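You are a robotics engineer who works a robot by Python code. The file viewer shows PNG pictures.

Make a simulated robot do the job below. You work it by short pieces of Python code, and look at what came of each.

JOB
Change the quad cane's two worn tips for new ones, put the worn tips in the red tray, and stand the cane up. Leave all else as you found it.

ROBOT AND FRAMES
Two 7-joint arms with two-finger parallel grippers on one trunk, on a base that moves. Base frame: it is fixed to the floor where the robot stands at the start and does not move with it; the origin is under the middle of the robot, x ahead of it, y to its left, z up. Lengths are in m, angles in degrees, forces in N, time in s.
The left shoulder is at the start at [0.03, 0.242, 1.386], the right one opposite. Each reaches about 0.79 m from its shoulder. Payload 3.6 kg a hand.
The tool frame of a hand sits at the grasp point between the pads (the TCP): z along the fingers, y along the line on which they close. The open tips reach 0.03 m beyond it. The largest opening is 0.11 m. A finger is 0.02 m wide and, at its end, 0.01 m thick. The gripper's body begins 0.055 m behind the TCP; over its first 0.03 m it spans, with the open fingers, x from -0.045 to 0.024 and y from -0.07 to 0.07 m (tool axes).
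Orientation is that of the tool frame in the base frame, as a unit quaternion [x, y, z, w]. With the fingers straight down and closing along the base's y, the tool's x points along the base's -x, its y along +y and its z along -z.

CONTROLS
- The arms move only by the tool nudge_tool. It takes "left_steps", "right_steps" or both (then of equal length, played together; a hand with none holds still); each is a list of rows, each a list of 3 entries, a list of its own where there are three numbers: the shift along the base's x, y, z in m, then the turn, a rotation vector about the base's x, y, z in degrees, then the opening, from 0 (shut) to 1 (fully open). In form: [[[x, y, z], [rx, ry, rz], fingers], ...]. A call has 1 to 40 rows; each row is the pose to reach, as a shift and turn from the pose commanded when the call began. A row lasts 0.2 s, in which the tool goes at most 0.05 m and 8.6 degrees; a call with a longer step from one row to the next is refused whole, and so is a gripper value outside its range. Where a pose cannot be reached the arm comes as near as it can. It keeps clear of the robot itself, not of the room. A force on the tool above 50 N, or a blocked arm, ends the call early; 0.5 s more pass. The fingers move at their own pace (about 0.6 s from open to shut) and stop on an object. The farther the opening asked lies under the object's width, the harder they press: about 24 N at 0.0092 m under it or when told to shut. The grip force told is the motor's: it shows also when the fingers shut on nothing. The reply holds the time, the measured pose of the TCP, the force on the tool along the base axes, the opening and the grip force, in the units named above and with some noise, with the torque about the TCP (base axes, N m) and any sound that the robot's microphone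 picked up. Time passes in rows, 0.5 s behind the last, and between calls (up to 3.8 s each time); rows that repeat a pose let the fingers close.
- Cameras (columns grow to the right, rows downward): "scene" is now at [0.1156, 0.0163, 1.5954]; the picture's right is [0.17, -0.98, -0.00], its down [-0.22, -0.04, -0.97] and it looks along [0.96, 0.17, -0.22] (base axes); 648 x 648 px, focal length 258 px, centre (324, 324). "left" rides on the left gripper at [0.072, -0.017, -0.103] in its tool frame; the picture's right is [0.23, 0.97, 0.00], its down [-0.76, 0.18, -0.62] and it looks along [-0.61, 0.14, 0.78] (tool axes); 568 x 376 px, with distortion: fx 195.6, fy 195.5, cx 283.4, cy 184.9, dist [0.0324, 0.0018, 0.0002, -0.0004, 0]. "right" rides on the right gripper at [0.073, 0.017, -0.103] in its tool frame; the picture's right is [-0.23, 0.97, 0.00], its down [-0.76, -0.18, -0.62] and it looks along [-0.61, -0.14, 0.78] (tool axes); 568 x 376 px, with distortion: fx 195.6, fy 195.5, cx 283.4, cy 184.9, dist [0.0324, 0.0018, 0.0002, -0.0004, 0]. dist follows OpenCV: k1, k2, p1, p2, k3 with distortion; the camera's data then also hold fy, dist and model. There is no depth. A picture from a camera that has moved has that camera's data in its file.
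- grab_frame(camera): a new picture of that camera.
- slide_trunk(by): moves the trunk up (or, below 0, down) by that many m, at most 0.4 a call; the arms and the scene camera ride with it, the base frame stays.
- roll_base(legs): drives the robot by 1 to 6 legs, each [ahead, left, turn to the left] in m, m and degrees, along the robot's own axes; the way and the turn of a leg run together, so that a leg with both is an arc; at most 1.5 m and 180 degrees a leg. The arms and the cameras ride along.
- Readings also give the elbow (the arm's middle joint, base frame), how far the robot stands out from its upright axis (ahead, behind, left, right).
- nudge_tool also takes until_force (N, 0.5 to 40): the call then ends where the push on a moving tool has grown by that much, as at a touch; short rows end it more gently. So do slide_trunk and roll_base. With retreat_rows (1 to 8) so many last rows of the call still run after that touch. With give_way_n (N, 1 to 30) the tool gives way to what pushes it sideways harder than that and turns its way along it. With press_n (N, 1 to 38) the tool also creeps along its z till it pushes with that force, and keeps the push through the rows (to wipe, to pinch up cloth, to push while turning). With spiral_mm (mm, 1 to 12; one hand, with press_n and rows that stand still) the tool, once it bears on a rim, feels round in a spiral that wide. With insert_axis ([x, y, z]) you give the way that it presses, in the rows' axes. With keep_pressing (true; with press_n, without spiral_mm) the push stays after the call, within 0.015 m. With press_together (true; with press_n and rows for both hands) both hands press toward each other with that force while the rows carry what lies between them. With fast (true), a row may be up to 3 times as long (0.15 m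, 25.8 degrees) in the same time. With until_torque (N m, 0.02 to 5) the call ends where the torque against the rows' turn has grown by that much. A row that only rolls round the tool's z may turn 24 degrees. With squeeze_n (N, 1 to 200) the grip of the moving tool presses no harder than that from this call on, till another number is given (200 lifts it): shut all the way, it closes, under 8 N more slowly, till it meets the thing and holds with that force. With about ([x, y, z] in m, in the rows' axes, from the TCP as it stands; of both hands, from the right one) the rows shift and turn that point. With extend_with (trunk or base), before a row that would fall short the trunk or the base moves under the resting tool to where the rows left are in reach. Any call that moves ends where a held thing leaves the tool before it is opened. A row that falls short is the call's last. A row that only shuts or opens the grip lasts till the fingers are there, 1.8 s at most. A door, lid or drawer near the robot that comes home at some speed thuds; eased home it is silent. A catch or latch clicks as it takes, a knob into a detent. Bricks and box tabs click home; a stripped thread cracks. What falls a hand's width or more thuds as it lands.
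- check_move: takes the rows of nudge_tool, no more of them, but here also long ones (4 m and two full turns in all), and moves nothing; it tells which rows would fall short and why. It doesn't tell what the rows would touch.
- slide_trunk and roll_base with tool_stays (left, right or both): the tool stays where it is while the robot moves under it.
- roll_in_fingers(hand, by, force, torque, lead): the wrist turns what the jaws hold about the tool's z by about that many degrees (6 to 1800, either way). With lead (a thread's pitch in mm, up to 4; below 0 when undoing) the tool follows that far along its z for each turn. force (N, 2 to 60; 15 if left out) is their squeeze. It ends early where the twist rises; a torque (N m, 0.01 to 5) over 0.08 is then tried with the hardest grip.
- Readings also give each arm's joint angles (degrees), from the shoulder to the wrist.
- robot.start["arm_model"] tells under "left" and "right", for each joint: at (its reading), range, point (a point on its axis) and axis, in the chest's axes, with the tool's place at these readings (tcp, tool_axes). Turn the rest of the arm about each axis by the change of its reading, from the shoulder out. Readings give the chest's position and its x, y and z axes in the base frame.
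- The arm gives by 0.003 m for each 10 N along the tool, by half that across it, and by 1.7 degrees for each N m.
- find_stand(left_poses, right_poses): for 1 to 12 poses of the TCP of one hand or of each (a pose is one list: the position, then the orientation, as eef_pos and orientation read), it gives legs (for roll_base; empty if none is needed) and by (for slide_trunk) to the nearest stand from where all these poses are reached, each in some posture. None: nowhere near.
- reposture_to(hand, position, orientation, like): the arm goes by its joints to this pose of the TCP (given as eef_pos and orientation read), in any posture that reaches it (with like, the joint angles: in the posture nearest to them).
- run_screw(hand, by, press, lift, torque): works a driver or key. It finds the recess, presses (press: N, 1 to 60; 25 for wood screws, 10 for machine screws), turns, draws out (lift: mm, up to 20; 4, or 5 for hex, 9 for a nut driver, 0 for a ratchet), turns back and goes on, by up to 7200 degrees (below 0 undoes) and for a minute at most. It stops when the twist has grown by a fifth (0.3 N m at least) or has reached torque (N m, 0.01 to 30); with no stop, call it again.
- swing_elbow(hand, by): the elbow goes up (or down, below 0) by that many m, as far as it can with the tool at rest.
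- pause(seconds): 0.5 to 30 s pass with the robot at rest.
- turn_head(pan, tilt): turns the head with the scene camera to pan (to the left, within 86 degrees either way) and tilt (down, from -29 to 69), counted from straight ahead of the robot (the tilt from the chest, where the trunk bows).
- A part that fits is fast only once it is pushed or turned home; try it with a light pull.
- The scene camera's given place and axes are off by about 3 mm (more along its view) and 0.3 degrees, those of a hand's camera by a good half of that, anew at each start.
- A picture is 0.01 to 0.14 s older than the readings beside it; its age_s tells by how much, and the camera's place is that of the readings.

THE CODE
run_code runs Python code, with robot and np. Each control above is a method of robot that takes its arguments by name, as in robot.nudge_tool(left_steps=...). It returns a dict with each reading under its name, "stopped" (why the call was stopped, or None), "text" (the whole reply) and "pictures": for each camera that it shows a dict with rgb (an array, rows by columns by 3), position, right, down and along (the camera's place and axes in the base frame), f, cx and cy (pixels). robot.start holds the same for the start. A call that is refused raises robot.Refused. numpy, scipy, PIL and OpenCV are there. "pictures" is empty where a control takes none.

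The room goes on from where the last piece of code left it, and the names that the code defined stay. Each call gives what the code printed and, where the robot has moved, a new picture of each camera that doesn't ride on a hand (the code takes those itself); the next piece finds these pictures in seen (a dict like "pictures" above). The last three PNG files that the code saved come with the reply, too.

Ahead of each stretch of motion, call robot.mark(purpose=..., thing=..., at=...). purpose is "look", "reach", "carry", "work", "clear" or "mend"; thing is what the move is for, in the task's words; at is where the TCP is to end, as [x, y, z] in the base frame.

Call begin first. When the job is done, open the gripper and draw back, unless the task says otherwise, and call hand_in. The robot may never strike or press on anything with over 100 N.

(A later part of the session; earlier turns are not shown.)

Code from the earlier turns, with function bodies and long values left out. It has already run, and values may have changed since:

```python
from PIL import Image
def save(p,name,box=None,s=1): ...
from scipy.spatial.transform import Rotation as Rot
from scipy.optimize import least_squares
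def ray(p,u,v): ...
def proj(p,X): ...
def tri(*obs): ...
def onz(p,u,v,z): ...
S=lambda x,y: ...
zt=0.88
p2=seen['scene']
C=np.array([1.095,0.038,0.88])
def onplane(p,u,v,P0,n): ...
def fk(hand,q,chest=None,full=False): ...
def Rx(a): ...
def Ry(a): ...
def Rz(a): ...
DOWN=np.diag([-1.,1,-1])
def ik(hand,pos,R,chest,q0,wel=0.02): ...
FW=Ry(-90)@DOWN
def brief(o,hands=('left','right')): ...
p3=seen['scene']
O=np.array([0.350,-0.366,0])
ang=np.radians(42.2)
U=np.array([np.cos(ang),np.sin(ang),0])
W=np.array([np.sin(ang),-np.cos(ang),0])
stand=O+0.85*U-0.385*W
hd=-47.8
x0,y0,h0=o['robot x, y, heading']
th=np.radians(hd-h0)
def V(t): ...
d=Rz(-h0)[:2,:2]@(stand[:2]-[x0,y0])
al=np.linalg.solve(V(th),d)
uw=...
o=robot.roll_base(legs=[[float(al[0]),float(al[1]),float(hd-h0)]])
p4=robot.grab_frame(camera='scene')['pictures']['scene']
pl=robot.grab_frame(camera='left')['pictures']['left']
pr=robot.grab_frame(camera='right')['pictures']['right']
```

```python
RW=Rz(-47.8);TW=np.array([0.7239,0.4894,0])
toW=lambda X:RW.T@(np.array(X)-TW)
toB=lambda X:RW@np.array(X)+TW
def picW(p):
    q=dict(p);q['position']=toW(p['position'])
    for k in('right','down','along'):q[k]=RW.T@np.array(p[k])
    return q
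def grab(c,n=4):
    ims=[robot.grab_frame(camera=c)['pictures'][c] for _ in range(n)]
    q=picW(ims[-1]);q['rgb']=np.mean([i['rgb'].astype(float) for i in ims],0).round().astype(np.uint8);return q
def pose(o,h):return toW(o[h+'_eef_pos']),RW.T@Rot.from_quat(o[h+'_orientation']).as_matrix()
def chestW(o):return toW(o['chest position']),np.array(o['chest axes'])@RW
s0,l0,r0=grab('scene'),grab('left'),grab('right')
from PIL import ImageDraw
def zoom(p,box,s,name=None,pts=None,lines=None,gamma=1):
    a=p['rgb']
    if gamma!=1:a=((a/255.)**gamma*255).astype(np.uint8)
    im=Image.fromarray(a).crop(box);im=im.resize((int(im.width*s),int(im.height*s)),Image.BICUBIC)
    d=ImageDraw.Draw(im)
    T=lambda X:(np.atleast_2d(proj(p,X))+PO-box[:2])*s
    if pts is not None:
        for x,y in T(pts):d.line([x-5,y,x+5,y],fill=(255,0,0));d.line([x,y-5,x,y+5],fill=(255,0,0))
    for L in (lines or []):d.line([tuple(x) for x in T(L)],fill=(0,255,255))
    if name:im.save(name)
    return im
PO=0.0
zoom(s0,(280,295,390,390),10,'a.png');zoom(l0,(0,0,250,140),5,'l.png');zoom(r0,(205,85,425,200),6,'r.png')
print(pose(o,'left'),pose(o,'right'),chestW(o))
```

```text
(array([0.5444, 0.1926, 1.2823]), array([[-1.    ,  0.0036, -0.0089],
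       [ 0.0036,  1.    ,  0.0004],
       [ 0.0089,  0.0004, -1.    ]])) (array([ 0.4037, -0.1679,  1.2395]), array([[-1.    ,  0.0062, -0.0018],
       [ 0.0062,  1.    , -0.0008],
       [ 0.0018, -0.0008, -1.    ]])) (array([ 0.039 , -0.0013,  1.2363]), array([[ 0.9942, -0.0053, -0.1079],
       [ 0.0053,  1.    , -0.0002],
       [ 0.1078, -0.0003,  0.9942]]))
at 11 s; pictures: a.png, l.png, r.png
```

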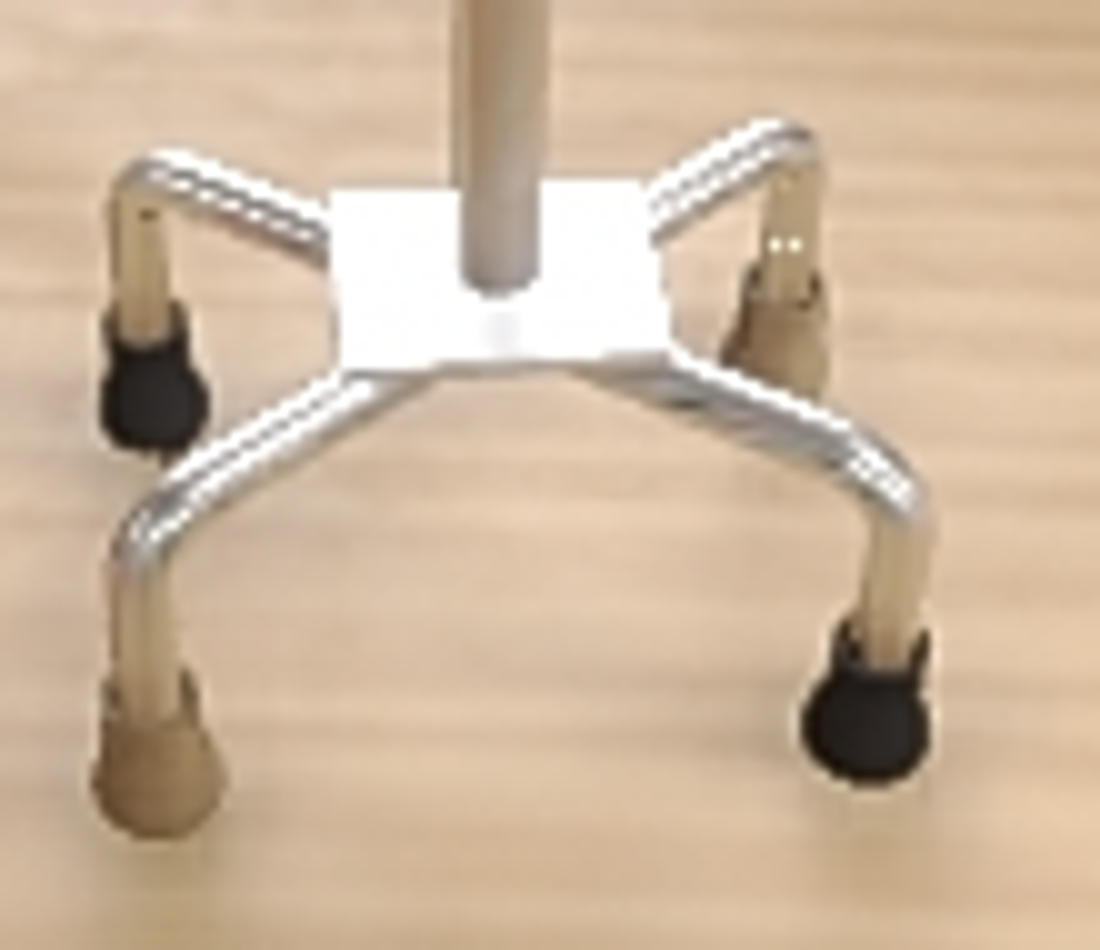

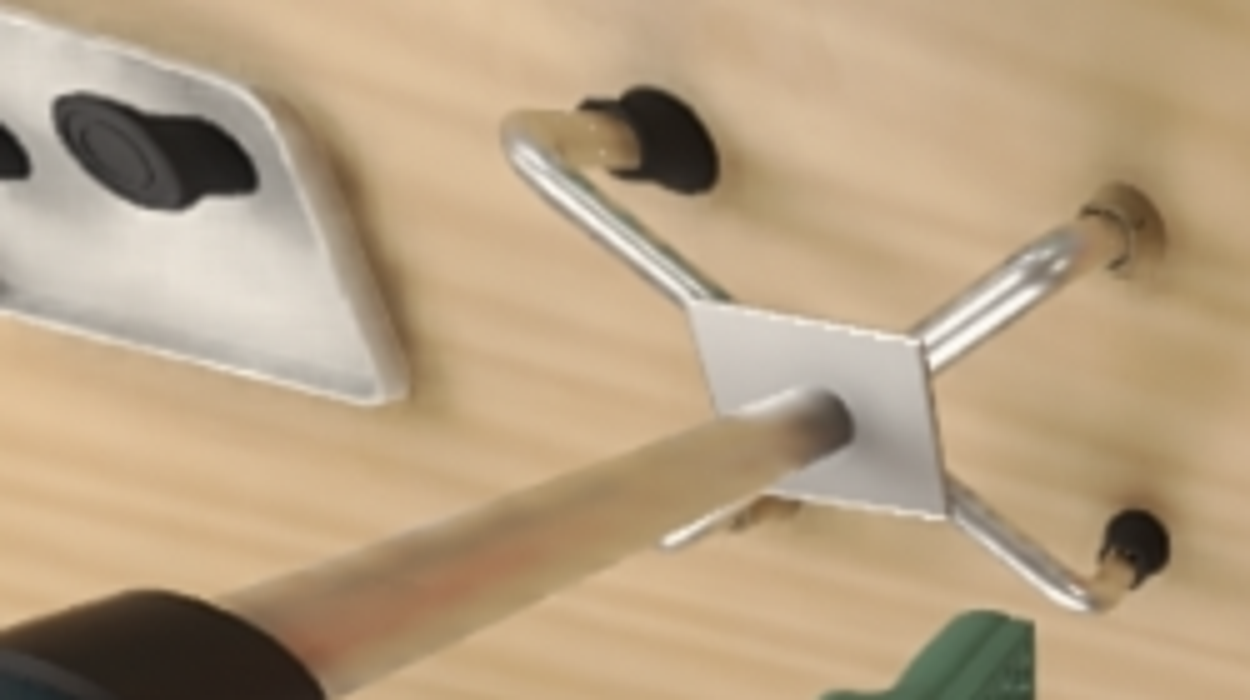

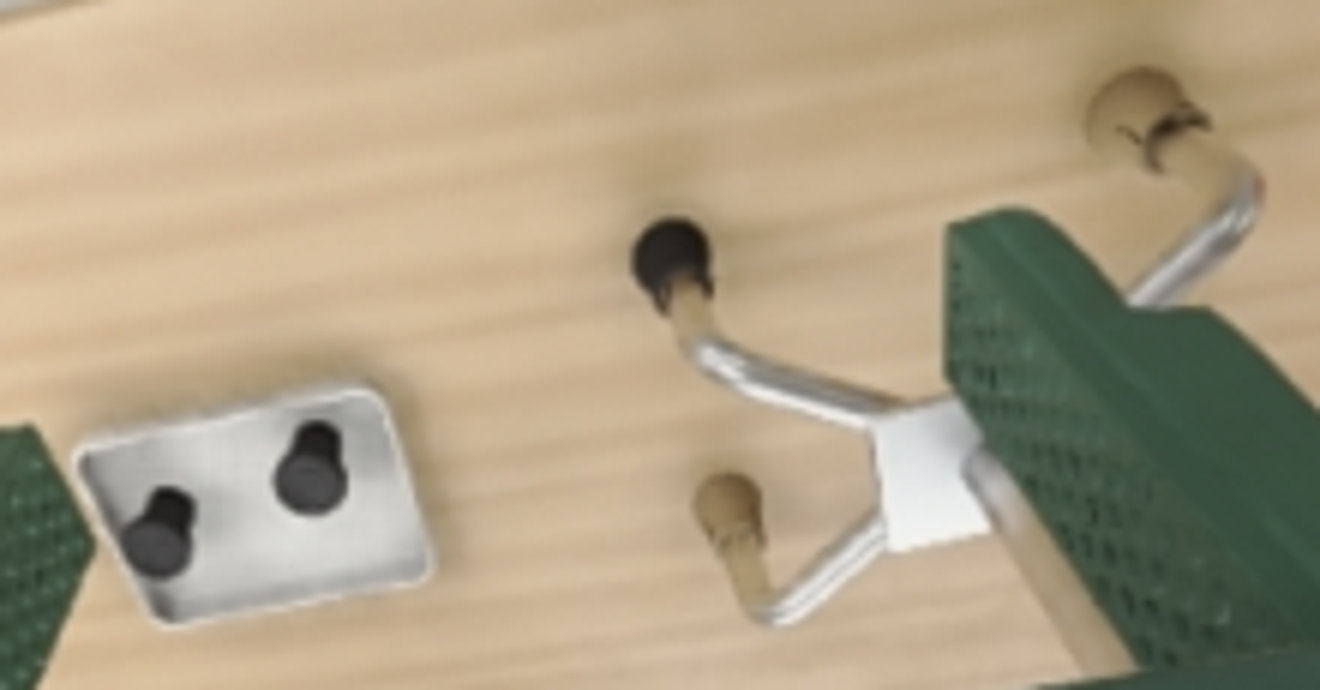

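```python
Z=lambda p,box,s:(lambda x,y:(p,box[0]+x/s,box[1]+y/s))
s_=Z(s0,(280,295),10);l_=Z(l0,(0,0),5);r_=Z(r0,(205,85),6)
obs0=dict(
plNL=[s_(340,371),l_(921,341)],
plNR=[s_(673,352),l_(689,300),r_(869,418)],
plFL=[s_(328,191),l_(946,519)],
plFR=[s_(641,179),r_(890,552)],
bn=[s_(867,730),l_(668,139),r_(671,256)],
wl=[s_(160,777),l_(1124,231),r_(1140,118)],
bk=[s_(155,406),l_(1139,542)],
wr=[s_(775,362),r_(728,504)],
n1=[(s0,150+985/3.5,230+397/3.5),l_(116,151),r_(311,484)],
n2=[(s0,150+1082/3.5,230+380/3.5),r_(156,547)],
trFL=[(s0,150+904/3.5,230+345/3.5),l_(385,402),r_(432,578)],
)
for k,v in obs0.items():print(k,*tri(*v))
zoom(s0,(400,320,480,370),14,'a.png')
zoom(s0,(300,190,360,330),7,'b.png')
```

```text
plNL [0.5665 0.0176 0.9756] [array([ 0.7, -0.5]), array([ 1. , -0.4])]
plNR [ 0.5741 -0.0611  0.971 ] [array([1. , 0.4]), array([ 0.9, -0.5]), array([0.8, 0.9])]
plFL [0.6266 0.0221 0.9783] [array([ 0.5, -0.4]), array([ 0.8, -0.3])]
plFR [ 0.6345 -0.0556  0.9723] [array([0.3, 0.5]), array([0.4, 0.4])]
bn [ 0.5427 -0.1146  0.8679] [array([1.1, 0.3]), array([ 0.8, -0.7]), array([0.6, 0.9])]
wl [0.528  0.0639 0.8715] [array([ 0.6, -0.2]), array([ 0.9, -0.8]), array([-0.1,  0.6])]
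bk [0.656  0.0751 0.8721] [array([ 0.5, -0.3]), array([ 0.6, -0.2])]
wr [ 0.6722 -0.1032  0.8688] [array([0.6, 0.7]), array([0.7, 0.6])]
n1 [ 0.5933 -0.2848  0.9043] [array([1.4, 0.1]), array([ 1.2, -0.4]), array([0.9, 0.6])]
n2 [ 0.6117 -0.3651  0.9009] [array([1.5, 0.6]), array([1.3, 0.4])]
trFL [ 0.6717 -0.2498  0.8815] [array([1.5, 0.2]), array([0.7, 0.2]), array([1. , 0.1])]
at 11 s; pictures: a.png, b.png
```

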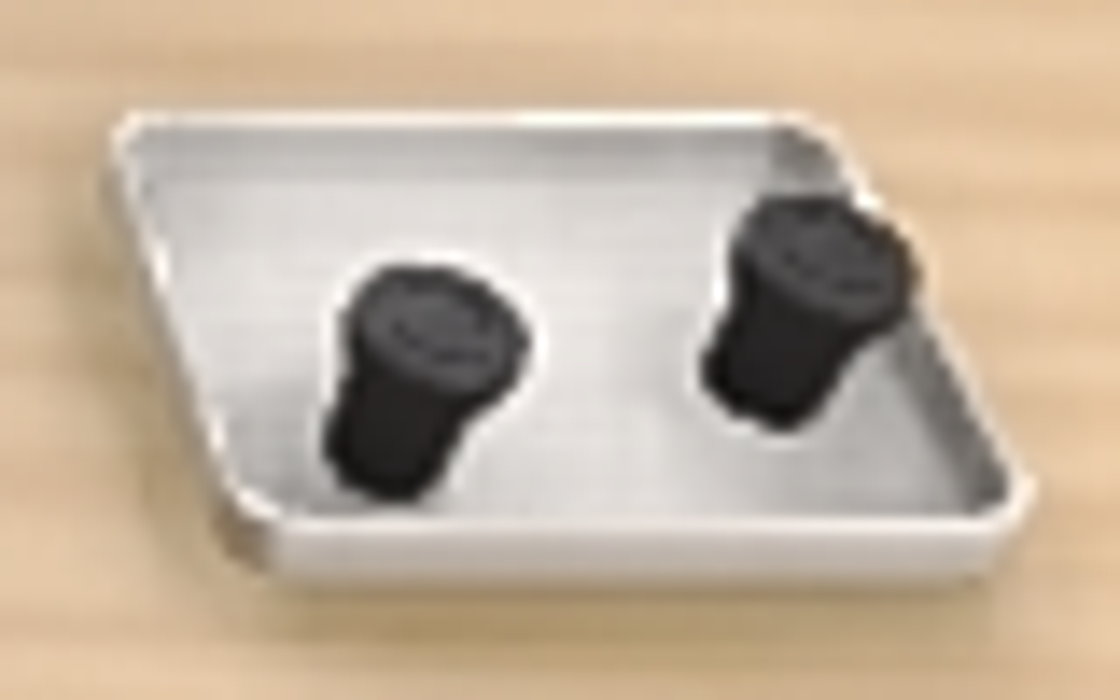

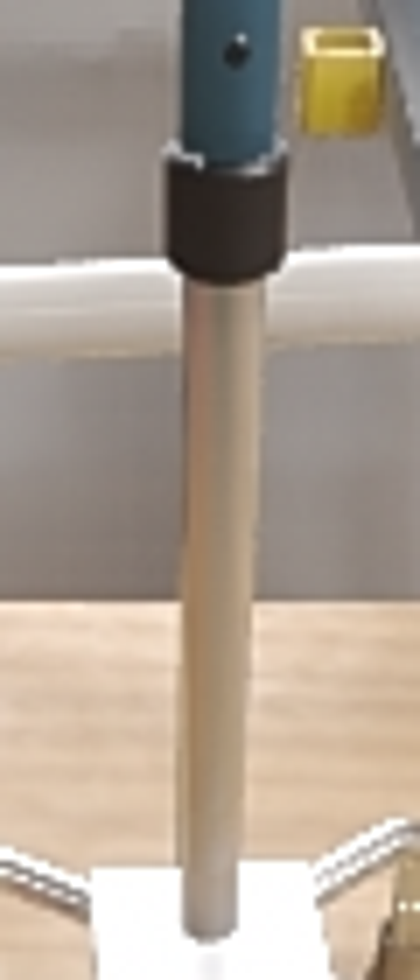

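```python
for q,n in((s0,'scene'),(l0,'left'),(r0,'right')):q['cam']=n
def corr(p,c):
    q=dict(p);A=np.c_[p['right'],p['down'],p['along']]
    q['position']=p['position']+A@c[:3];A=A@Rot.from_rotvec(c[3:6]).as_matrix()
    q['right'],q['down'],q['along']=A.T;return q
sig={'scene':np.r_[.003,.003,.005,[np.radians(.3)]*3],'left':np.r_[.0017,.0017,.003,[np.radians(.2)]*3],'right':np.r_[.0017,.0017,.003,[np.radians(.2)]*3]}
def model0(x):
    cx,cy,yaw,zf,zp,a,b,pa,pb,zn=x[:10];R=Rz(yaw);c=np.array([cx,cy,0])
    M=dict(bn=(-a,-b,zf),wl=(-a,b,zf),bk=(a,b,zf),wr=(a,-b,zf),plNL=(-pa,pb,zp),plNR=(-pa,-pb,zp),plFL=(pa,pb,zp),plFR=(pa,-pb,zp))
    M={k:c+R@v for k,v in M.items()}
    M['n1']=np.r_[x[10:12],zn];M['n2']=np.r_[x[12:14],zn];M['trFL']=x[14:17];return M
def cal(x):return {n:x[-18:][6*i:6*i+6]*sig[n] for i,n in enumerate(sig)}
def res0(x):
    M=model0(x);c=cal(x);r=[x[-18:]]
    for k,v in obs0.items():
        for p,u,w in v:r.append((proj(corr(p,c[p['cam']]),M[k])-[u,w])/0.35)
    return np.concatenate(r)
s=least_squares(res0,np.r_[.6,-.02,5,.87,.975,.065,.09,.03,.04,.903,.593,-.285,.612,-.365,.67,-.25,.88,np.zeros(18)])
print(s.x[:17],s.cost,'\n',np.sqrt(np.diag(np.linalg.inv(s.jac.T@s.jac)))[:17]);print(s.x[-18:].reshape(3,6))
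X0=s.x.copy();CAL=cal(s.x);sc=corr(s0,CAL['scene']);lc=corr(l0,CAL['left'])
print('collar',tri((sc,332.3,220.7),(lc,70/2,283/2)))
for u,v in((332.3,212),(332.3,227.5),(326,233),(337.9,233),(326.1,200),(340,200)):print(onplane(sc,u,v,np.r_[X0[:2],1],np.array([1,0,0])))
for u,v in((150+130/3.5,230+435/3.5),(150+340/3.5,230+447/3.5),(150+290/3.5,230+602/3.5),(150+35/3.5,230+585/3.5)):print('red',onz(sc,u,v,0.89))
print(tri((sc,150+340/3.5,230+447/3.5),(lc,560/2,152/2),(corr(r0,CAL['right']),922/2,205/2)))
```

```text
[ 0.601  -0.0222  4.4435  0.8671  0.9717  0.0652  0.0898  0.0308  0.0388  0.9047  0.5924 -0.2869  0.6089 -0.3656  0.6709 -0.252   0.8815] 17.94075340220056 
 [0.0027 0.0015 0.19   0.005  0.004  0.0006 0.0008 0.0004 0.0004 0.0052 0.0031 0.0033 0.0034 0.0041 0.0037 0.0031 0.0055]
[[ 0.4508  0.1314 -0.3435 -0.26    0.918  -0.1983]
 [ 0.3677 -0.2185 -1.0873 -0.6793  0.13    0.6447]
 [ 0.1947  0.34    1.3229 -0.2415 -0.2465 -0.3954]]
collar (array([ 0.6021, -0.0226,  1.2171]), [array([ 0.2, -0.3]), array([ 0.9, -0.4])])
[ 0.601  -0.0218  1.232 ]
[ 0.601  -0.0225  1.2047]
[ 0.601  -0.0113  1.1945]
[ 0.601  -0.0331  1.1945]
[ 0.601  -0.0109  1.2517]
[ 0.601  -0.0343  1.2517]
red [0.5698 0.3394 0.89  ]
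red [0.5581 0.1847 0.89  ]
red [0.4351 0.1898 0.89  ]
red [0.4477 0.3526 0.89  ]
(array([0.5523, 0.1857, 0.8929]), [array([-1.1,  1.1]), array([-1.1, -0.3]), array([-0. ,  1.4])])
at 11 s; pictures: none, as the robot has not moved
```

```python
from scipy.spatial.transform import Slerp
from scipy.special import comb
CMD={h:pose(o,h) for h in('left','right')};GR={'left':1.,'right':1.}
def bez(P,t):
    P=np.array(P,float);n=len(P)-1
    return sum(comb(n,i)*t**i*(1-t)**(n-i)*P[i] for i in range(n+1))
def ease(t,a=0.25):
    t=min(max(t,0),1);v=1/(1-a)
    return v*t*t/(2*a) if t<a else (1-v*(1-t)**2/(2*a) if t>1-a else v*(t-a/2))
def path(h,pts,R1=None,n=10,g=None,rw=(0,1),gw=(0,1),pw=(0,1),start=None,a=0.25):
    P0,R0=start[:2] if start else CMD[h];g0=start[2] if start else GR[h]
    R1=R0 if R1 is None else R1;g=g0 if g is None else g
    rv=Rot.from_matrix(R1@R0.T).as_rotvec();out=[]
    w=lambda t,w:(t-w[0])/(w[1]-w[0])
    for i in range(1,n+1):
        t=i/n
        out.append((bez([P0]+list(pts),ease(w(t,pw),a)),Rot.from_rotvec(rv*ease(w(t,rw),a)).as_matrix()@R0,g0+(g-g0)*float(np.clip(w(t,gw),0,1))))
    return out
def rows(h,tr):
    P0,R0=CMD[h]
    return [[(RW@(P-P0)).round(5).tolist(),(RW@Rot.from_matrix(R@R0.T).as_rotvec(degrees=True)).round(3).tolist(),float(round(g,4))] for P,R,g in tr]
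def steps(h,tr):
    a=[CMD[h]]+[t[:2] for t in tr]
    return round(max(np.linalg.norm(y[0]-x[0]) for x,y in zip(a,a[1:])),4),round(max(np.degrees(Rot.from_matrix(y[1]@x[1].T).magnitude()) for x,y in zip(a,a[1:])),2)
def check(**tr):
    for h in tr:print(h,'max step',steps(h,tr[h]))
    print(robot.check_move(**{h+'_steps':rows(h,t) for h,t in tr.items()})['text'])
def show(o,hands=('left','right')):
    print('stopped:',o['stopped'],'t',o.get('time_s'))
    for h in hands:
        P,R=pose(o,h)
        print(h,P,'err mm',((P-CMD[h][0])*1e3).round(1),'deg',Rot.from_matrix(R@CMD[h][1].T).as_rotvec(degrees=True).round(2),'F',(RW.T@o[h+'_force']).round(1),'T',(RW.T@o[h+'_torque']).round(3),'gap',o[h+'_finger_gap'],o[h+'_grip_force'],'\n   q',o[h+'_joint angles'],'el',toW(o[h+'_elbow']).round(3))
    known=set(robot.start.keys())
    for ln in o['text'].split('\n'):
        if ln.split(':')[0] not in known: print('  >>',ln)
def go(left=None,right=None,**kw):
    global o
    tr={h:t for h,t in(('left',left),('right',right)) if t}
    o=robot.nudge_tool(**{h+'_steps':rows(h,t) for h,t in tr.items()},**kw)
    for h,t in tr.items():CMD[h]=t[-1][:2];GR[h]=t[-1][2]
    show(o);return o
def mark(p,t,X):robot.mark(purpose=p,thing=t,at=toB(X).round(4).tolist())
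def sim(h,tr,every=3):
    q=np.array(o[h+'_joint angles'])
    for i,(P,R,g) in enumerate(tr):
        r=ik(h,P,R,chestW(o),q,0.002);q=r[0]
        if i%every==every-1 or i==len(tr)-1:print(i,P.round(3),r)
PG=np.array([0.601,-0.0223,1.13]);RG=Rz(-10)@FW;zg=RG[:,2]
trL=path('left',[(0.46,0.12,1.2),PG-0.17*zg,PG-0.065*zg],RG,n=20,g=0.6,rw=(0,0.9))
RR=Rz(-10)@Rx(90)@DOWN@Rz(90)
trR=path('right',[(0.41,-0.27,1.23),(0.42,-0.23,1.215)],RR,n=20,g=0.55)
check(left=trL,right=trR);sim('left',trL);sim('right',trR)
```

```text
left max step (np.float64(0.0253), np.float64(6.74))
right max step (np.float64(0.01), np.float64(8.38))
every row is in reach
2 [0.53  0.179 1.268] (array([ 121.,   30.,  -88.,   77.,  152., -131.,   96.]), np.float64(0.0), array([0.316, 0.372, 1.356]), array([0.509, 0.181, 1.457]))
5 [0.496 0.137 1.227] (array([ 113.,   37.,  -80.,  107.,  125., -116.,  107.]), np.float64(0.0), array([0.315, 0.403, 1.316]), array([0.417, 0.146, 1.4  ]))
8 [0.473 0.087 1.187] (array([ 104.,   34.,  -80.,  126.,   97., -114.,  123.]), np.float64(0.0), array([0.332, 0.389, 1.278]), array([0.34 , 0.103, 1.322]))
11 [0.472 0.041 1.155] (array([  96.,   26.,  -90.,  132.,   66., -120.,  136.]), np.float64(0.0), array([0.353, 0.35 , 1.235]), array([0.302, 0.065, 1.236]))
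14 [0.496 0.005 1.136] (array([  90.,   20., -100.,  125.,   35., -118.,  138.]), np.float64(0.0), array([0.361, 0.319, 1.197]), array([0.31 , 0.036, 1.158]))
17 [ 0.529 -0.009  1.13 ] (array([  87.,   18., -101.,  115.,   21., -109.,  134.]), np.float64(0.0), array([0.361, 0.308, 1.18 ]), array([0.342, 0.024, 1.13 ]))
19 [ 0.537 -0.011  1.13 ] (array([  85.,   18.,  -99.,  114.,   19., -106.,  130.]), np.float64(0.0), array([0.359, 0.308, 1.171]), array([0.35 , 0.022, 1.13 ]))
2 [ 0.404 -0.18   1.238] (array([ 131.,   43.,  -98.,  105.,  -96.,  118., -152.]), np.float64(0.0), array([ 0.263, -0.434,  1.373]), array([ 0.417, -0.195,  1.427]))
5 [ 0.407 -0.208  1.235] (array([ 129.,   51., -102.,  101.,  -82.,  112., -147.]), np.float64(0.0), array([ 0.242, -0.469,  1.349]), array([ 0.445, -0.272,  1.409]))
8 [ 0.41 -0.23  1.23] (array([ 137.,   57., -120.,   98.,  -58.,  100., -142.]), np.float64(0.0), array([ 0.209, -0.493,  1.346]), array([ 0.459, -0.349,  1.37 ]))
11 [ 0.413 -0.24   1.225] (array([ 149.,   58., -147.,   99.,  -29.,   88., -143.]), np.float64(0.0), array([ 0.182, -0.5  ,  1.363]), array([ 0.451, -0.402,  1.317]))
14 [ 0.417 -0.239  1.22 ] (array([ 146.,   68., -147.,  106.,  -14.,   74., -131.]), np.float64(0.0), array([ 0.158, -0.528,  1.318]), array([ 0.422, -0.425,  1.259]))
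17 [ 0.419 -0.232  1.216] (array([ 143.,   75., -147.,  113.,   -1.,   60., -125.]), np.float64(0.0), array([ 0.139, -0.541,  1.289]), array([ 0.393, -0.42 ,  1.222]))
19 [ 0.42  -0.23   1.215] (array([ 143.,   76., -147.,  115.,    2.,   57., -124.]), np.float64(0.0), array([ 0.135, -0.543,  1.284]), array([ 0.387, -0.417,  1.215]))
at 11 s; pictures: scene
```

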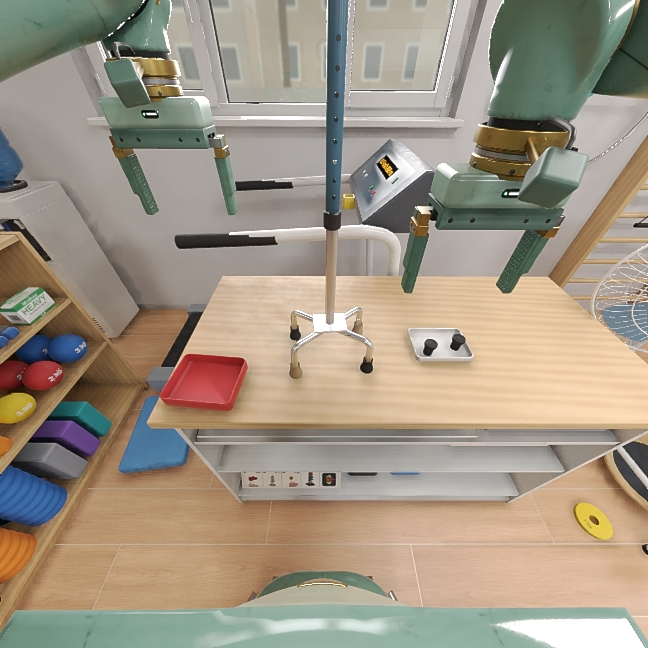

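```python
mark('reach','quad cane',PG)
go(left=trL,right=trR)
l1=grab('left');s1=grab('scene')
ax=[np.array([[0.601,-0.0223,z] for z in np.linspace(1.08,1.45,20)])]
zoom(corr(l1,CAL['left']),(0,0,568,376),2,'l.png',pts=[PG],lines=ax)
```

```text
stopped: None t 15.3
left [ 0.5364 -0.0116  1.1295] err mm [-0.6 -0.6 -0.5] deg [0.08 0.03 0.25] F [-0.5  1.3 -0.7] T [0.007 0.007 0.03 ] gap 0.0658 0.1 
   q [97.8, 14.8, -111.2, 113.9, 28.5, -110.2, 145.1] el [0.371 0.29  1.228]
right [ 0.4207 -0.2315  1.2145] err mm [ 0.7 -1.5 -0.5] deg [ 0.07  0.15 -0.2 ] F [ 0.3 -0.3  0. ] T [ 0.028  0.001 -0.01 ] gap 0.0598 0.0 
   q [85.6, 81.9, -81.7, 114.9, -15.6, 55.2, -106.4] el [ 0.128 -0.552  1.223]
  >> left joints allow a turn about the tool's z of: [360.0, -120.0]
  >> right joints allow a turn about the tool's z of: [290.0, -70.0]
at 15 s; pictures: scene, l.png
```

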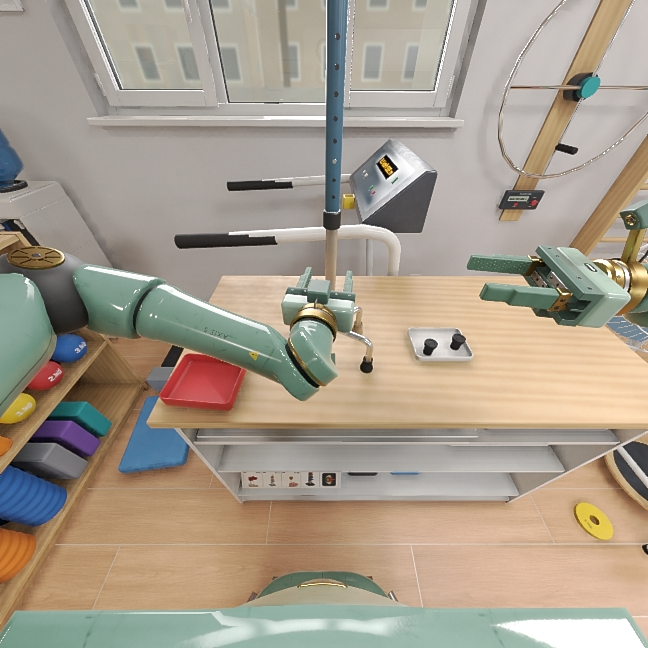

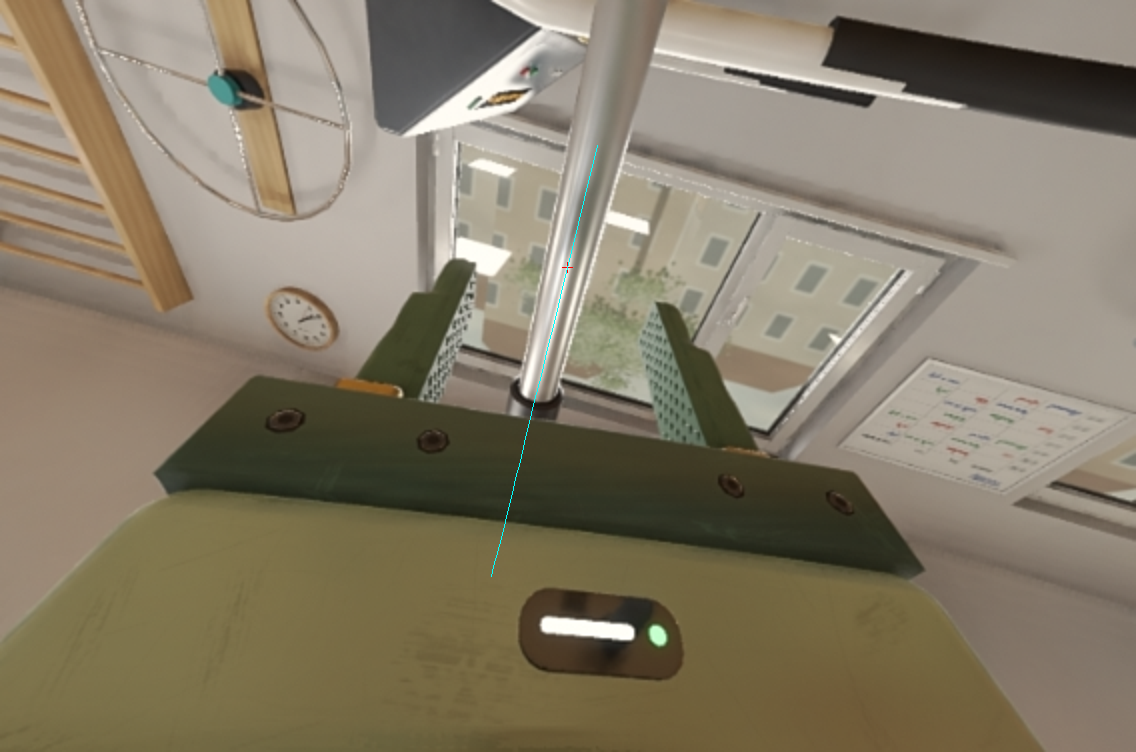

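```python
PG2=PG+0.003*zg+np.array([0,0.001,0])
mark('reach','quad cane',PG2)
t=path('left',[PG2],n=5,g=0.45)
t+=[(PG2,RG,0.2),(PG2,RG,0),(PG2,RG,0),(PG2,RG,0)]
go(left=t)
l2=grab('left');zoom(l2,(0,0,568,376),2,'l.png')
```

```text
stopped: None t 17.8
left [ 0.603  -0.022   1.1291] err mm [-0.9 -0.2 -0.9] deg [ 0.15  0.05 -0.04] F [-0.5  0.5  1.1] T [-0.065  0.018 -0.11 ] gap 0.0213 23.9 
   q [101.4, 10.8, -115.4, 98.5, 23.8, -92.9, 143.1] el [0.372 0.272 1.249]
right [ 0.4205 -0.2316  1.2146] err mm [ 0.5 -1.6 -0.4] deg [ 0.04  0.07 -0.12] F [ 0.  -0.4  0.6] T [ 0.023 -0.034 -0.01 ] gap 0.0598 0.1 
   q [85.4, 81.8, -81.8, 114.7, -15.6, 55.2, -106.7] el [ 0.126 -0.55   1.222]
  >> left_mean force: [-0.37, 0.36, 1.09]
  >> right_mean force: [0.03, 0.1, -0.12]
  >> left joints allow a turn about the tool's z of: [350.0, -120.0]
at 18 s; pictures: scene, l.png
```

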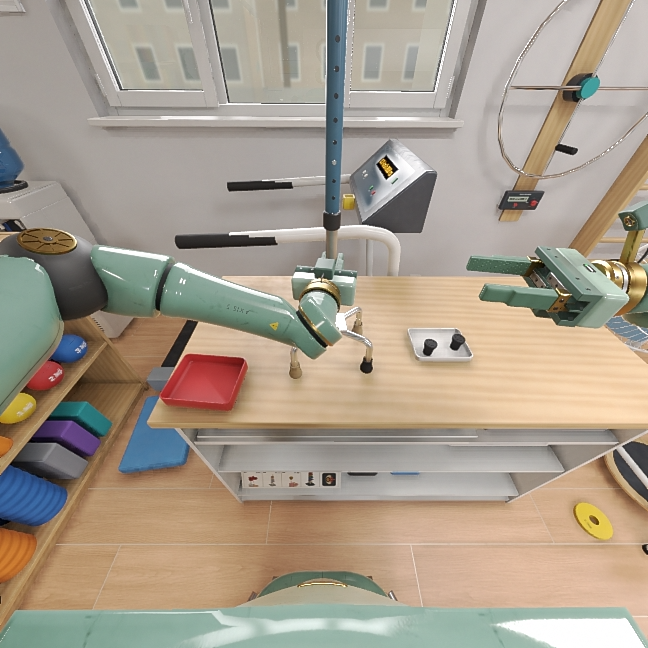

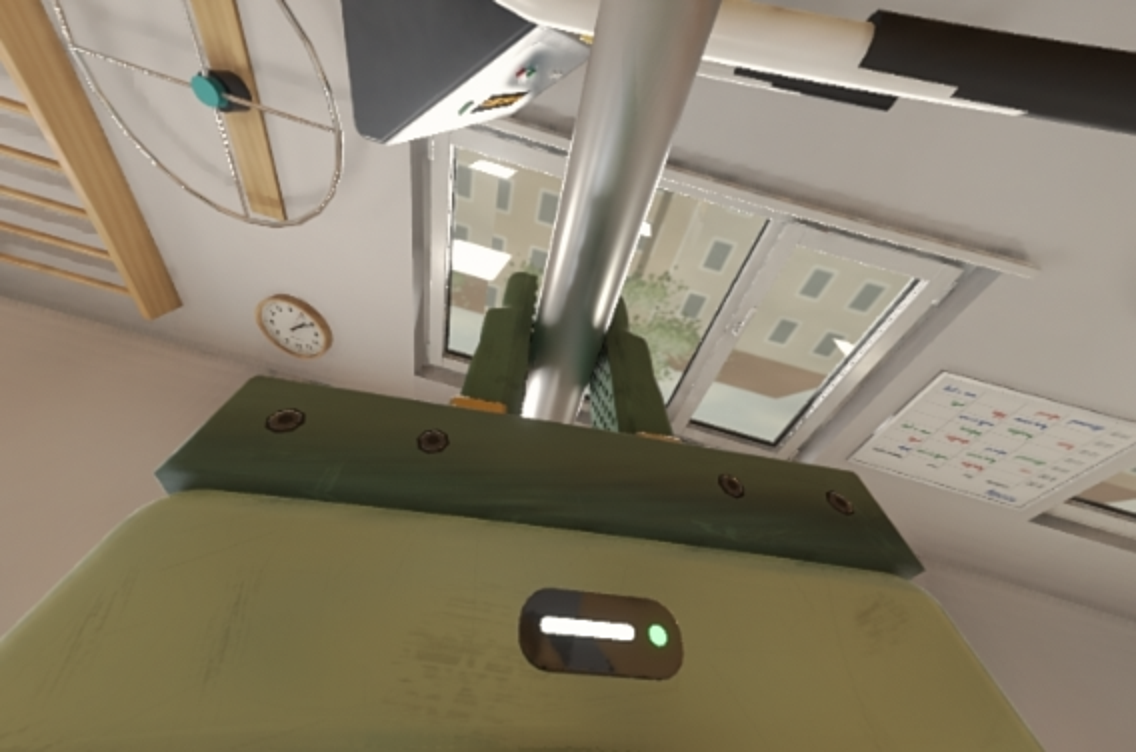

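```python
ZT=0.859
Pm,Rm=pose(o,'left');GRASP=(Pm.copy(),Rm.copy())
Rc=Rz(X0[2]);a_,b_=0.065,0.09
feet={k:np.r_[X0[:2],ZT]+Rc@np.array(v) for k,v in dict(wl=(-a_,b_,0),wr=(a_,-b_,0),bn=(-a_,-b_,0),bk=(a_,b_,0)).items()}
feetT={k:Rm.T@(v-Pm) for k,v in feet.items()}
PH=np.array([0.55,0.26,1.30]);RH=Rz(-10)@Rx(-90)@FW
trH=path('left',[PG2+[0,0,0.14],(0.56,0.12,1.30),PH],RH,n=24,rw=(0.15,1))
for i,(P,R,g) in enumerate(trH):
    F=np.array([P+R@v for v in feetT.values()]);print(i,P,round(np.degrees(Rot.from_matrix(R@RG.T).magnitude())),F[:,2].min().round(3),F[:,1].min().round(3))
check(left=trH)
mark('carry','quad cane',PH)
go(left=trH[:12])
```

```text
0 [ 0.604  -0.0218  1.1319] 0 0.862 -0.118
1 [ 0.6039 -0.0217  1.1377] 0 0.867 -0.117
2 [ 0.6037 -0.0211  1.1469] 0 0.877 -0.117
3 [ 0.6033 -0.0195  1.1593] 0 0.889 -0.116
4 [ 0.6023 -0.0163  1.1743] 1 0.902 -0.117
5 [ 0.6007 -0.0107  1.1912] 3 0.915 -0.122
6 [ 0.5983 -0.0024  1.2079] 7 0.928 -0.128
7 [0.5954 0.0079 1.2229] 11 0.938 -0.137
8 [0.5922 0.0201 1.2363] 17 0.948 -0.148
9 [0.5886 0.0341 1.2481] 23 0.959 -0.156
10 [0.5847 0.0496 1.2585] 29 0.972 -0.161
11 [0.5807 0.0666 1.2675] 34 0.987 -0.161
12 [0.5766 0.0849 1.2752] 40 1.003 -0.158
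13 [0.5725 0.1043 1.2817] 46 1.021 -0.152
14 [0.5684 0.1247 1.287 ] 52 1.04 -0.143
15 [0.5645 0.146  1.2913] 58 1.061 -0.131
16 [0.5608 0.168  1.2947] 64 1.084 -0.116
17 [0.5575 0.1905 1.2971] 70 1.108 -0.098
18 [0.5547 0.2115 1.2987] 76 1.132 -0.078
19 [0.5527 0.2289 1.2995] 81 1.155 -0.059
20 [0.5514 0.2425 1.2998] 85 1.174 -0.043
21 [0.5506 0.2522 1.3   ] 88 1.187 -0.031
22 [0.5501 0.2581 1.3   ] 89 1.195 -0.023
23 [0.55 0.26 1.3 ] 90 1.198 -0.02
left max step (np.float64(0.0229), np.float64(5.88))
every row is in reach
stopped: None t 21.3
left [0.5819 0.0666 1.2656] err mm [ 1.1  0.  -1.9] deg [-0.49 -0.4  -0.12] F [-0.1 -0.4 -8.5] T [-1.09  -0.294 -0.02 ] gap 0.0319 24.0 
   q [103.7, 32.9, -92.3, 117.2, 31.5, -88.6, 152.3] el [0.339 0.382 1.269]
right [ 0.4219 -0.2325  1.2156] err mm [ 1.9 -2.5  0.6] deg [-0.    0.18 -0.18] F [-0.9  0.1 -0.3] T [ 0.024 -0.063  0.01 ] gap 0.0598 0.0 
   q [85.4, 81.8, -81.8, 114.7, -15.6, 55.2, -106.7] el [ 0.126 -0.55   1.222]
  >> left joints allow a turn about the tool's z of: [360.0, -110.0]
at 21 s; pictures: scene
```

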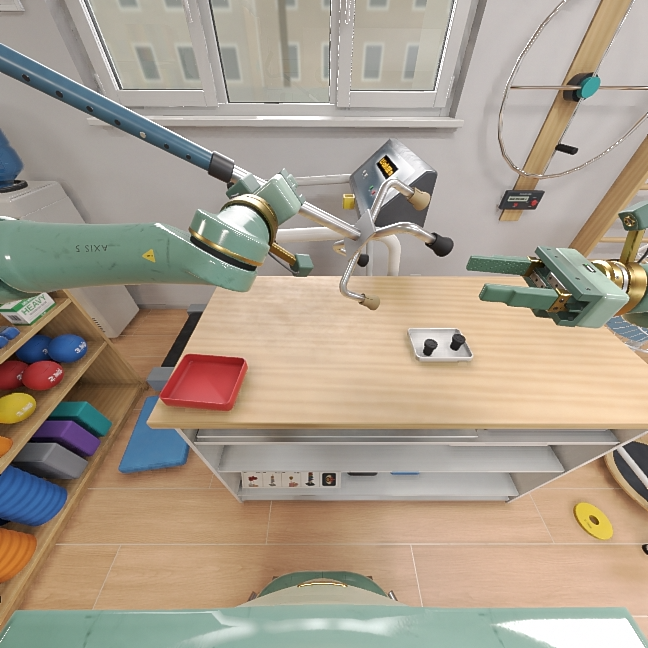

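```python
s2=grab('scene',1);l2=grab('left',1);r2=grab('right',1)
zoom(s2,(0,0,648,420),2.2,'a.png');zoom(l2,(0,0,568,376),2,'l.png');zoom(r2,(0,0,568,376),2.4,'r.png')
print(robot.grab_frame(camera='scene')['text'])
```

```text
taken
at 21 s; pictures: a.png, l.png, r.png
```

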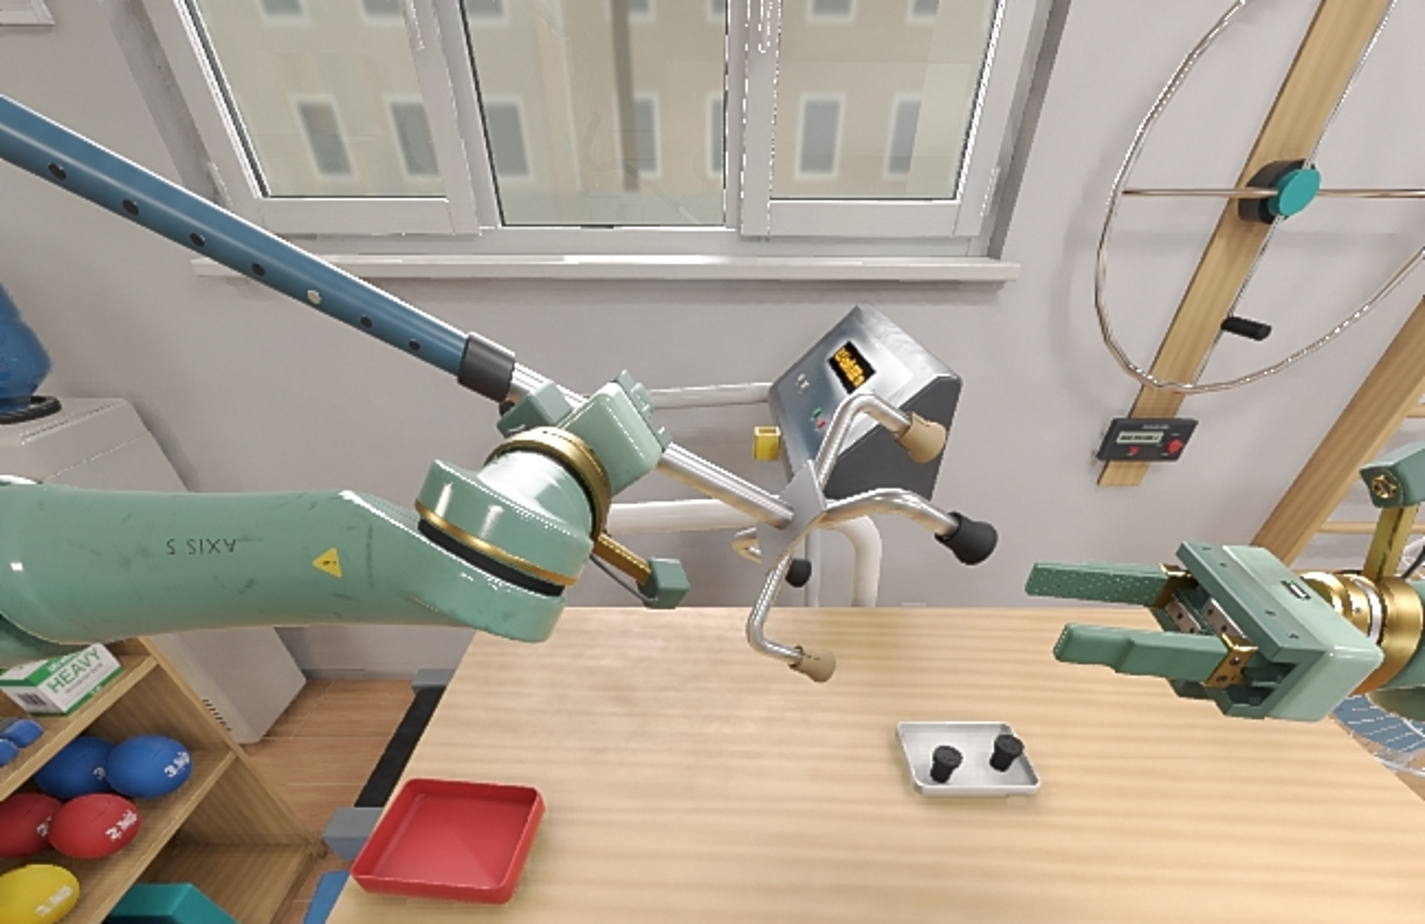

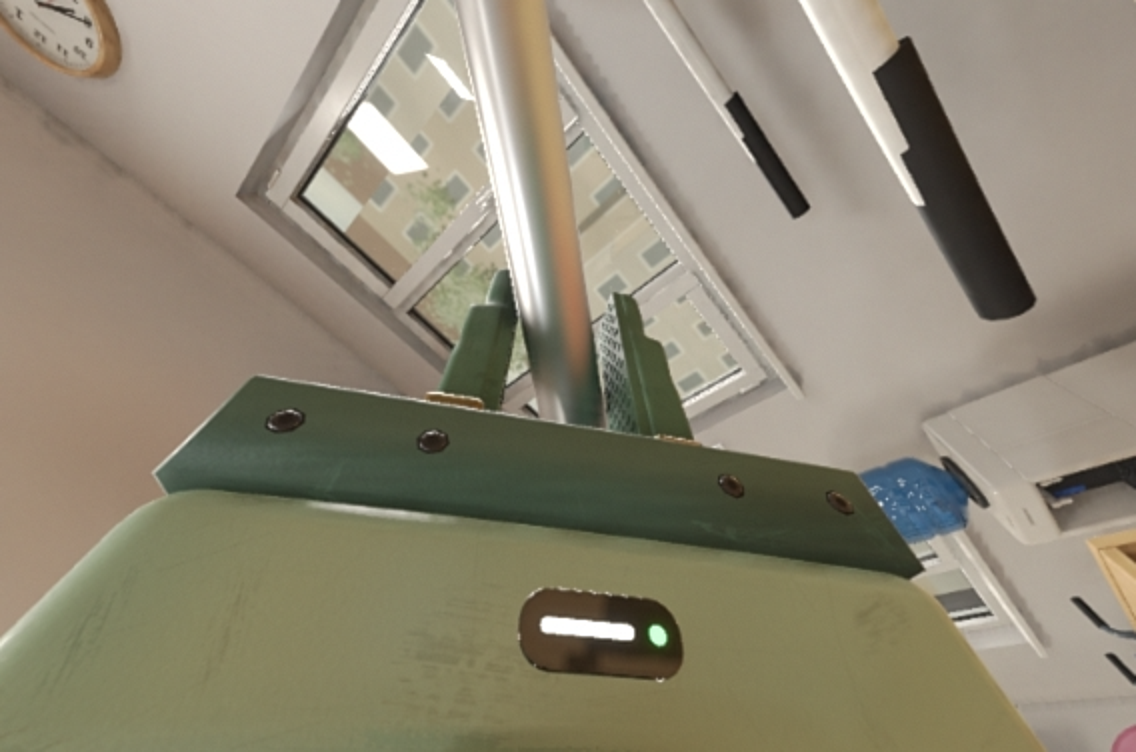

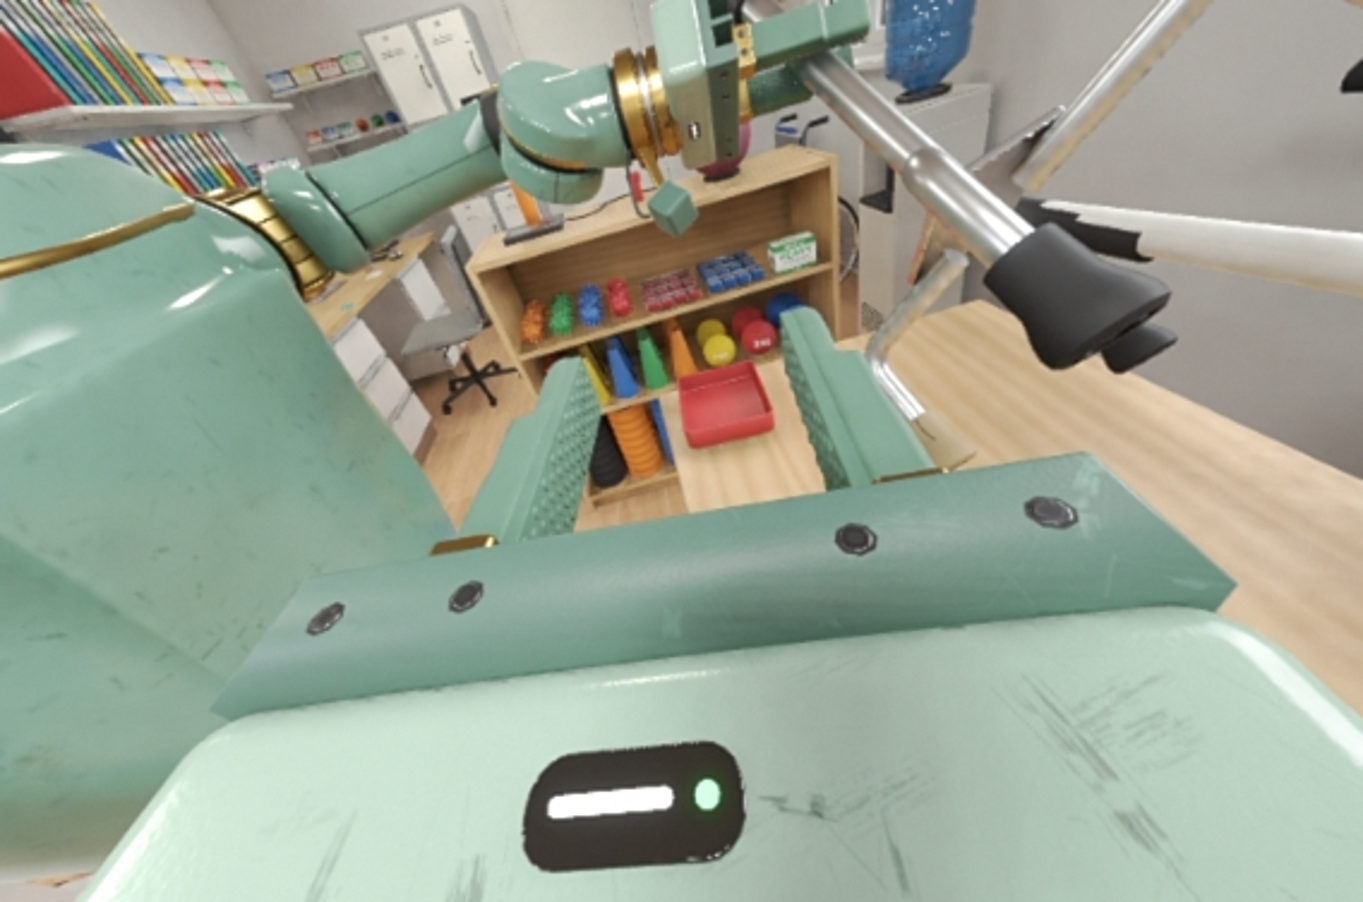

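```python
# cane frame: origin on the axis at sole level, z up the shaft, y toward the crook
LEG=dict(wl=np.array([-a_,b_,0]),wr=np.array([a_,-b_,0]),bn=np.array([-a_,-b_,0]),bk=np.array([a_,b_,0]))
ez=np.array([0,0,1.])
def cc(p):return corr(p,CAL[p['cam']])
def fitcane(pts,lines,P0,R0):
    def f(x):
        R=Rot.from_rotvec(x[3:]).as_matrix()@R0;P=x[:3];r=[]
        for X,(p,u,v) in pts:r+=list(proj(cc(p),P+R@X)-[u,v])
        for X,(p,u,v) in lines:
            oo,d=ray(cc(p),u,v);n=np.cross(R[:,2],P+R@X-oo);n/=np.linalg.norm(n);r.append(n@d*p['f'])
        return np.array(r)
    s=least_squares(f,np.r_[P0,0,0,0]);print('res',s.fun.round(1))
    return s.x[:3],Rot.from_rotvec(s.x[3:]).as_matrix()@R0
s_=Z(s2,(0,0),2.2);l_=Z(l2,(0,0),2);r_=Z(r2,(0,0),2.4)
O3=np.zeros(3)
Pc,Rc2=fitcane([(LEG['wr']+.018*ez,s_(924,439)),(LEG['bn']+.018*ez,s_(970,539)),(LEG['wl']+.018*ez,s_(816,663)),(.358*ez,s_(488,367)),(LEG['bn']+.018*ez,r_(1070,292))],
 [(O3,s_(0,127)),(O3,s_(700,473)),(O3,l_(503,0)),(O3,l_(568,400)),(O3,r_(830,80))],np.array([.6,-.15,1.1]),Rx(-60))
print(Pc,Rc2)
Pl,Rl=pose(o,'left');print('grip in cane frame',Rc2.T@(Pl-Pc),'axis in tool',Rl.T@Rc2[:,2])
T=RW.T@o['left_torque'];off=np.array([T[1],-T[0]])/8.5;print(off)
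print(np.linalg.lstsq(Rc2[:2,2:],(Pl-Pc)[:2]+off,rcond=None))
print(Rot.from_matrix((Rl.T@Rc2)@(GRASP[1].T@Rc).T).as_rotvec(degrees=True))
```

```text
Traceback (most recent call last):
  File "code18", line 17, in <module>
    Pc,Rc2=fitcane([(LEG['wr']+.018*ez,s_(924,439)),(LEG['bn']+.018*ez,s_(970,539)),(LEG['wl']+.018*ez,s_(816,663)),(.358*ez,s_(488,367)),(LEG['bn']+.018*ez,r_(1070,292))],
           ~~~~~~~^^^^^^^^^^^^^^^^^^^^^^^^^^^^^^^^^^^^^^^^^^^^^^^^^^^^^^^^^^^^^^^^^^^^^^^^^^^^^^^^^^^^^^^^^^^^^^^^^^^^^^^^^^^^^^^^^^^^^^^^^^^^^^^^^^^^^^^^^^^^^^^^^^^^^^^^^^
  File "code18", line 13, in fitcane
    s=least_squares(f,np.r_[P0,0,0,0]);print('res',s.fun.round(1))
  File "code18", line 9, in f
    for X,(p,u,v) in pts:r+=list(proj(cc(p),P+R@X)-[u,v])
                                      ~~^^^
  File "code18", line 5, in cc
    def cc(p):return corr(p,CAL[p['cam']])
                                ~^^^^^^^
KeyError: 'cam'
at 21 s; pictures: none, as the robot has not moved
```

```python
def grab(c,n=4):
    ims=[robot.grab_frame(camera=c)['pictures'][c] for _ in range(n)]
    q=picW(ims[-1]);q['cam']=c;q['rgb']=np.mean([i['rgb'].astype(float) for i in ims],0).round().astype(np.uint8);return q
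for q,n in((s2,'scene'),(l2,'left'),(r2,'right')):q['cam']=n
Pc,Rc2=fitcane([(LEG['wr']+.018*ez,s_(924,439)),(LEG['bn']+.018*ez,s_(970,539)),(LEG['wl']+.018*ez,s_(816,663)),(.358*ez,s_(488,367)),(LEG['bn']+.018*ez,r_(1070,292))],
 [(O3,s_(0,127)),(O3,s_(700,473)),(O3,l_(503,0)),(O3,l_(568,400)),(O3,r_(830,80))],np.array([.6,-.15,1.1]),Rx(-60))
print(Pc,Rc2)
Pl,Rl=pose(o,'left');print('grip in cane frame',Rc2.T@(Pl-Pc),'axis in tool',Rl.T@Rc2[:,2])
T=RW.T@o['left_torque'];off=np.array([T[1],-T[0]])/8.5;print(off)
print(np.linalg.lstsq(Rc2[:2,2:],(Pl-Pc)[:2]+off,rcond=None))
print(Rot.from_matrix((Rl.T@Rc2)@(GRASP[1].T@Rc).T).as_rotvec(degrees=True))
```

```text
res [-1.8 -1.2 -0.4 -2.  -0.3  0.7  0.7  0.6 -0.4  1.2  0.7 -0.2  1.8 -1.1  0.3]
[ 0.6338 -0.1665  1.1309] [[ 0.9649  0.1644 -0.2049]
 [ 0.0895  0.5275  0.8448]
 [ 0.2469 -0.8335  0.4942]]
grip in cane frame [0.0041 0.0022 0.2742] axis in tool [-0.8625  0.3694 -0.346 ]
[-0.0346  0.1282]
(array([0.4275]), array([0.]), np.int32(1), array([0.8693]))
[ 13.7424 -23.3478 -19.3722]
at 21 s; pictures: none, as the robot has not moved
```

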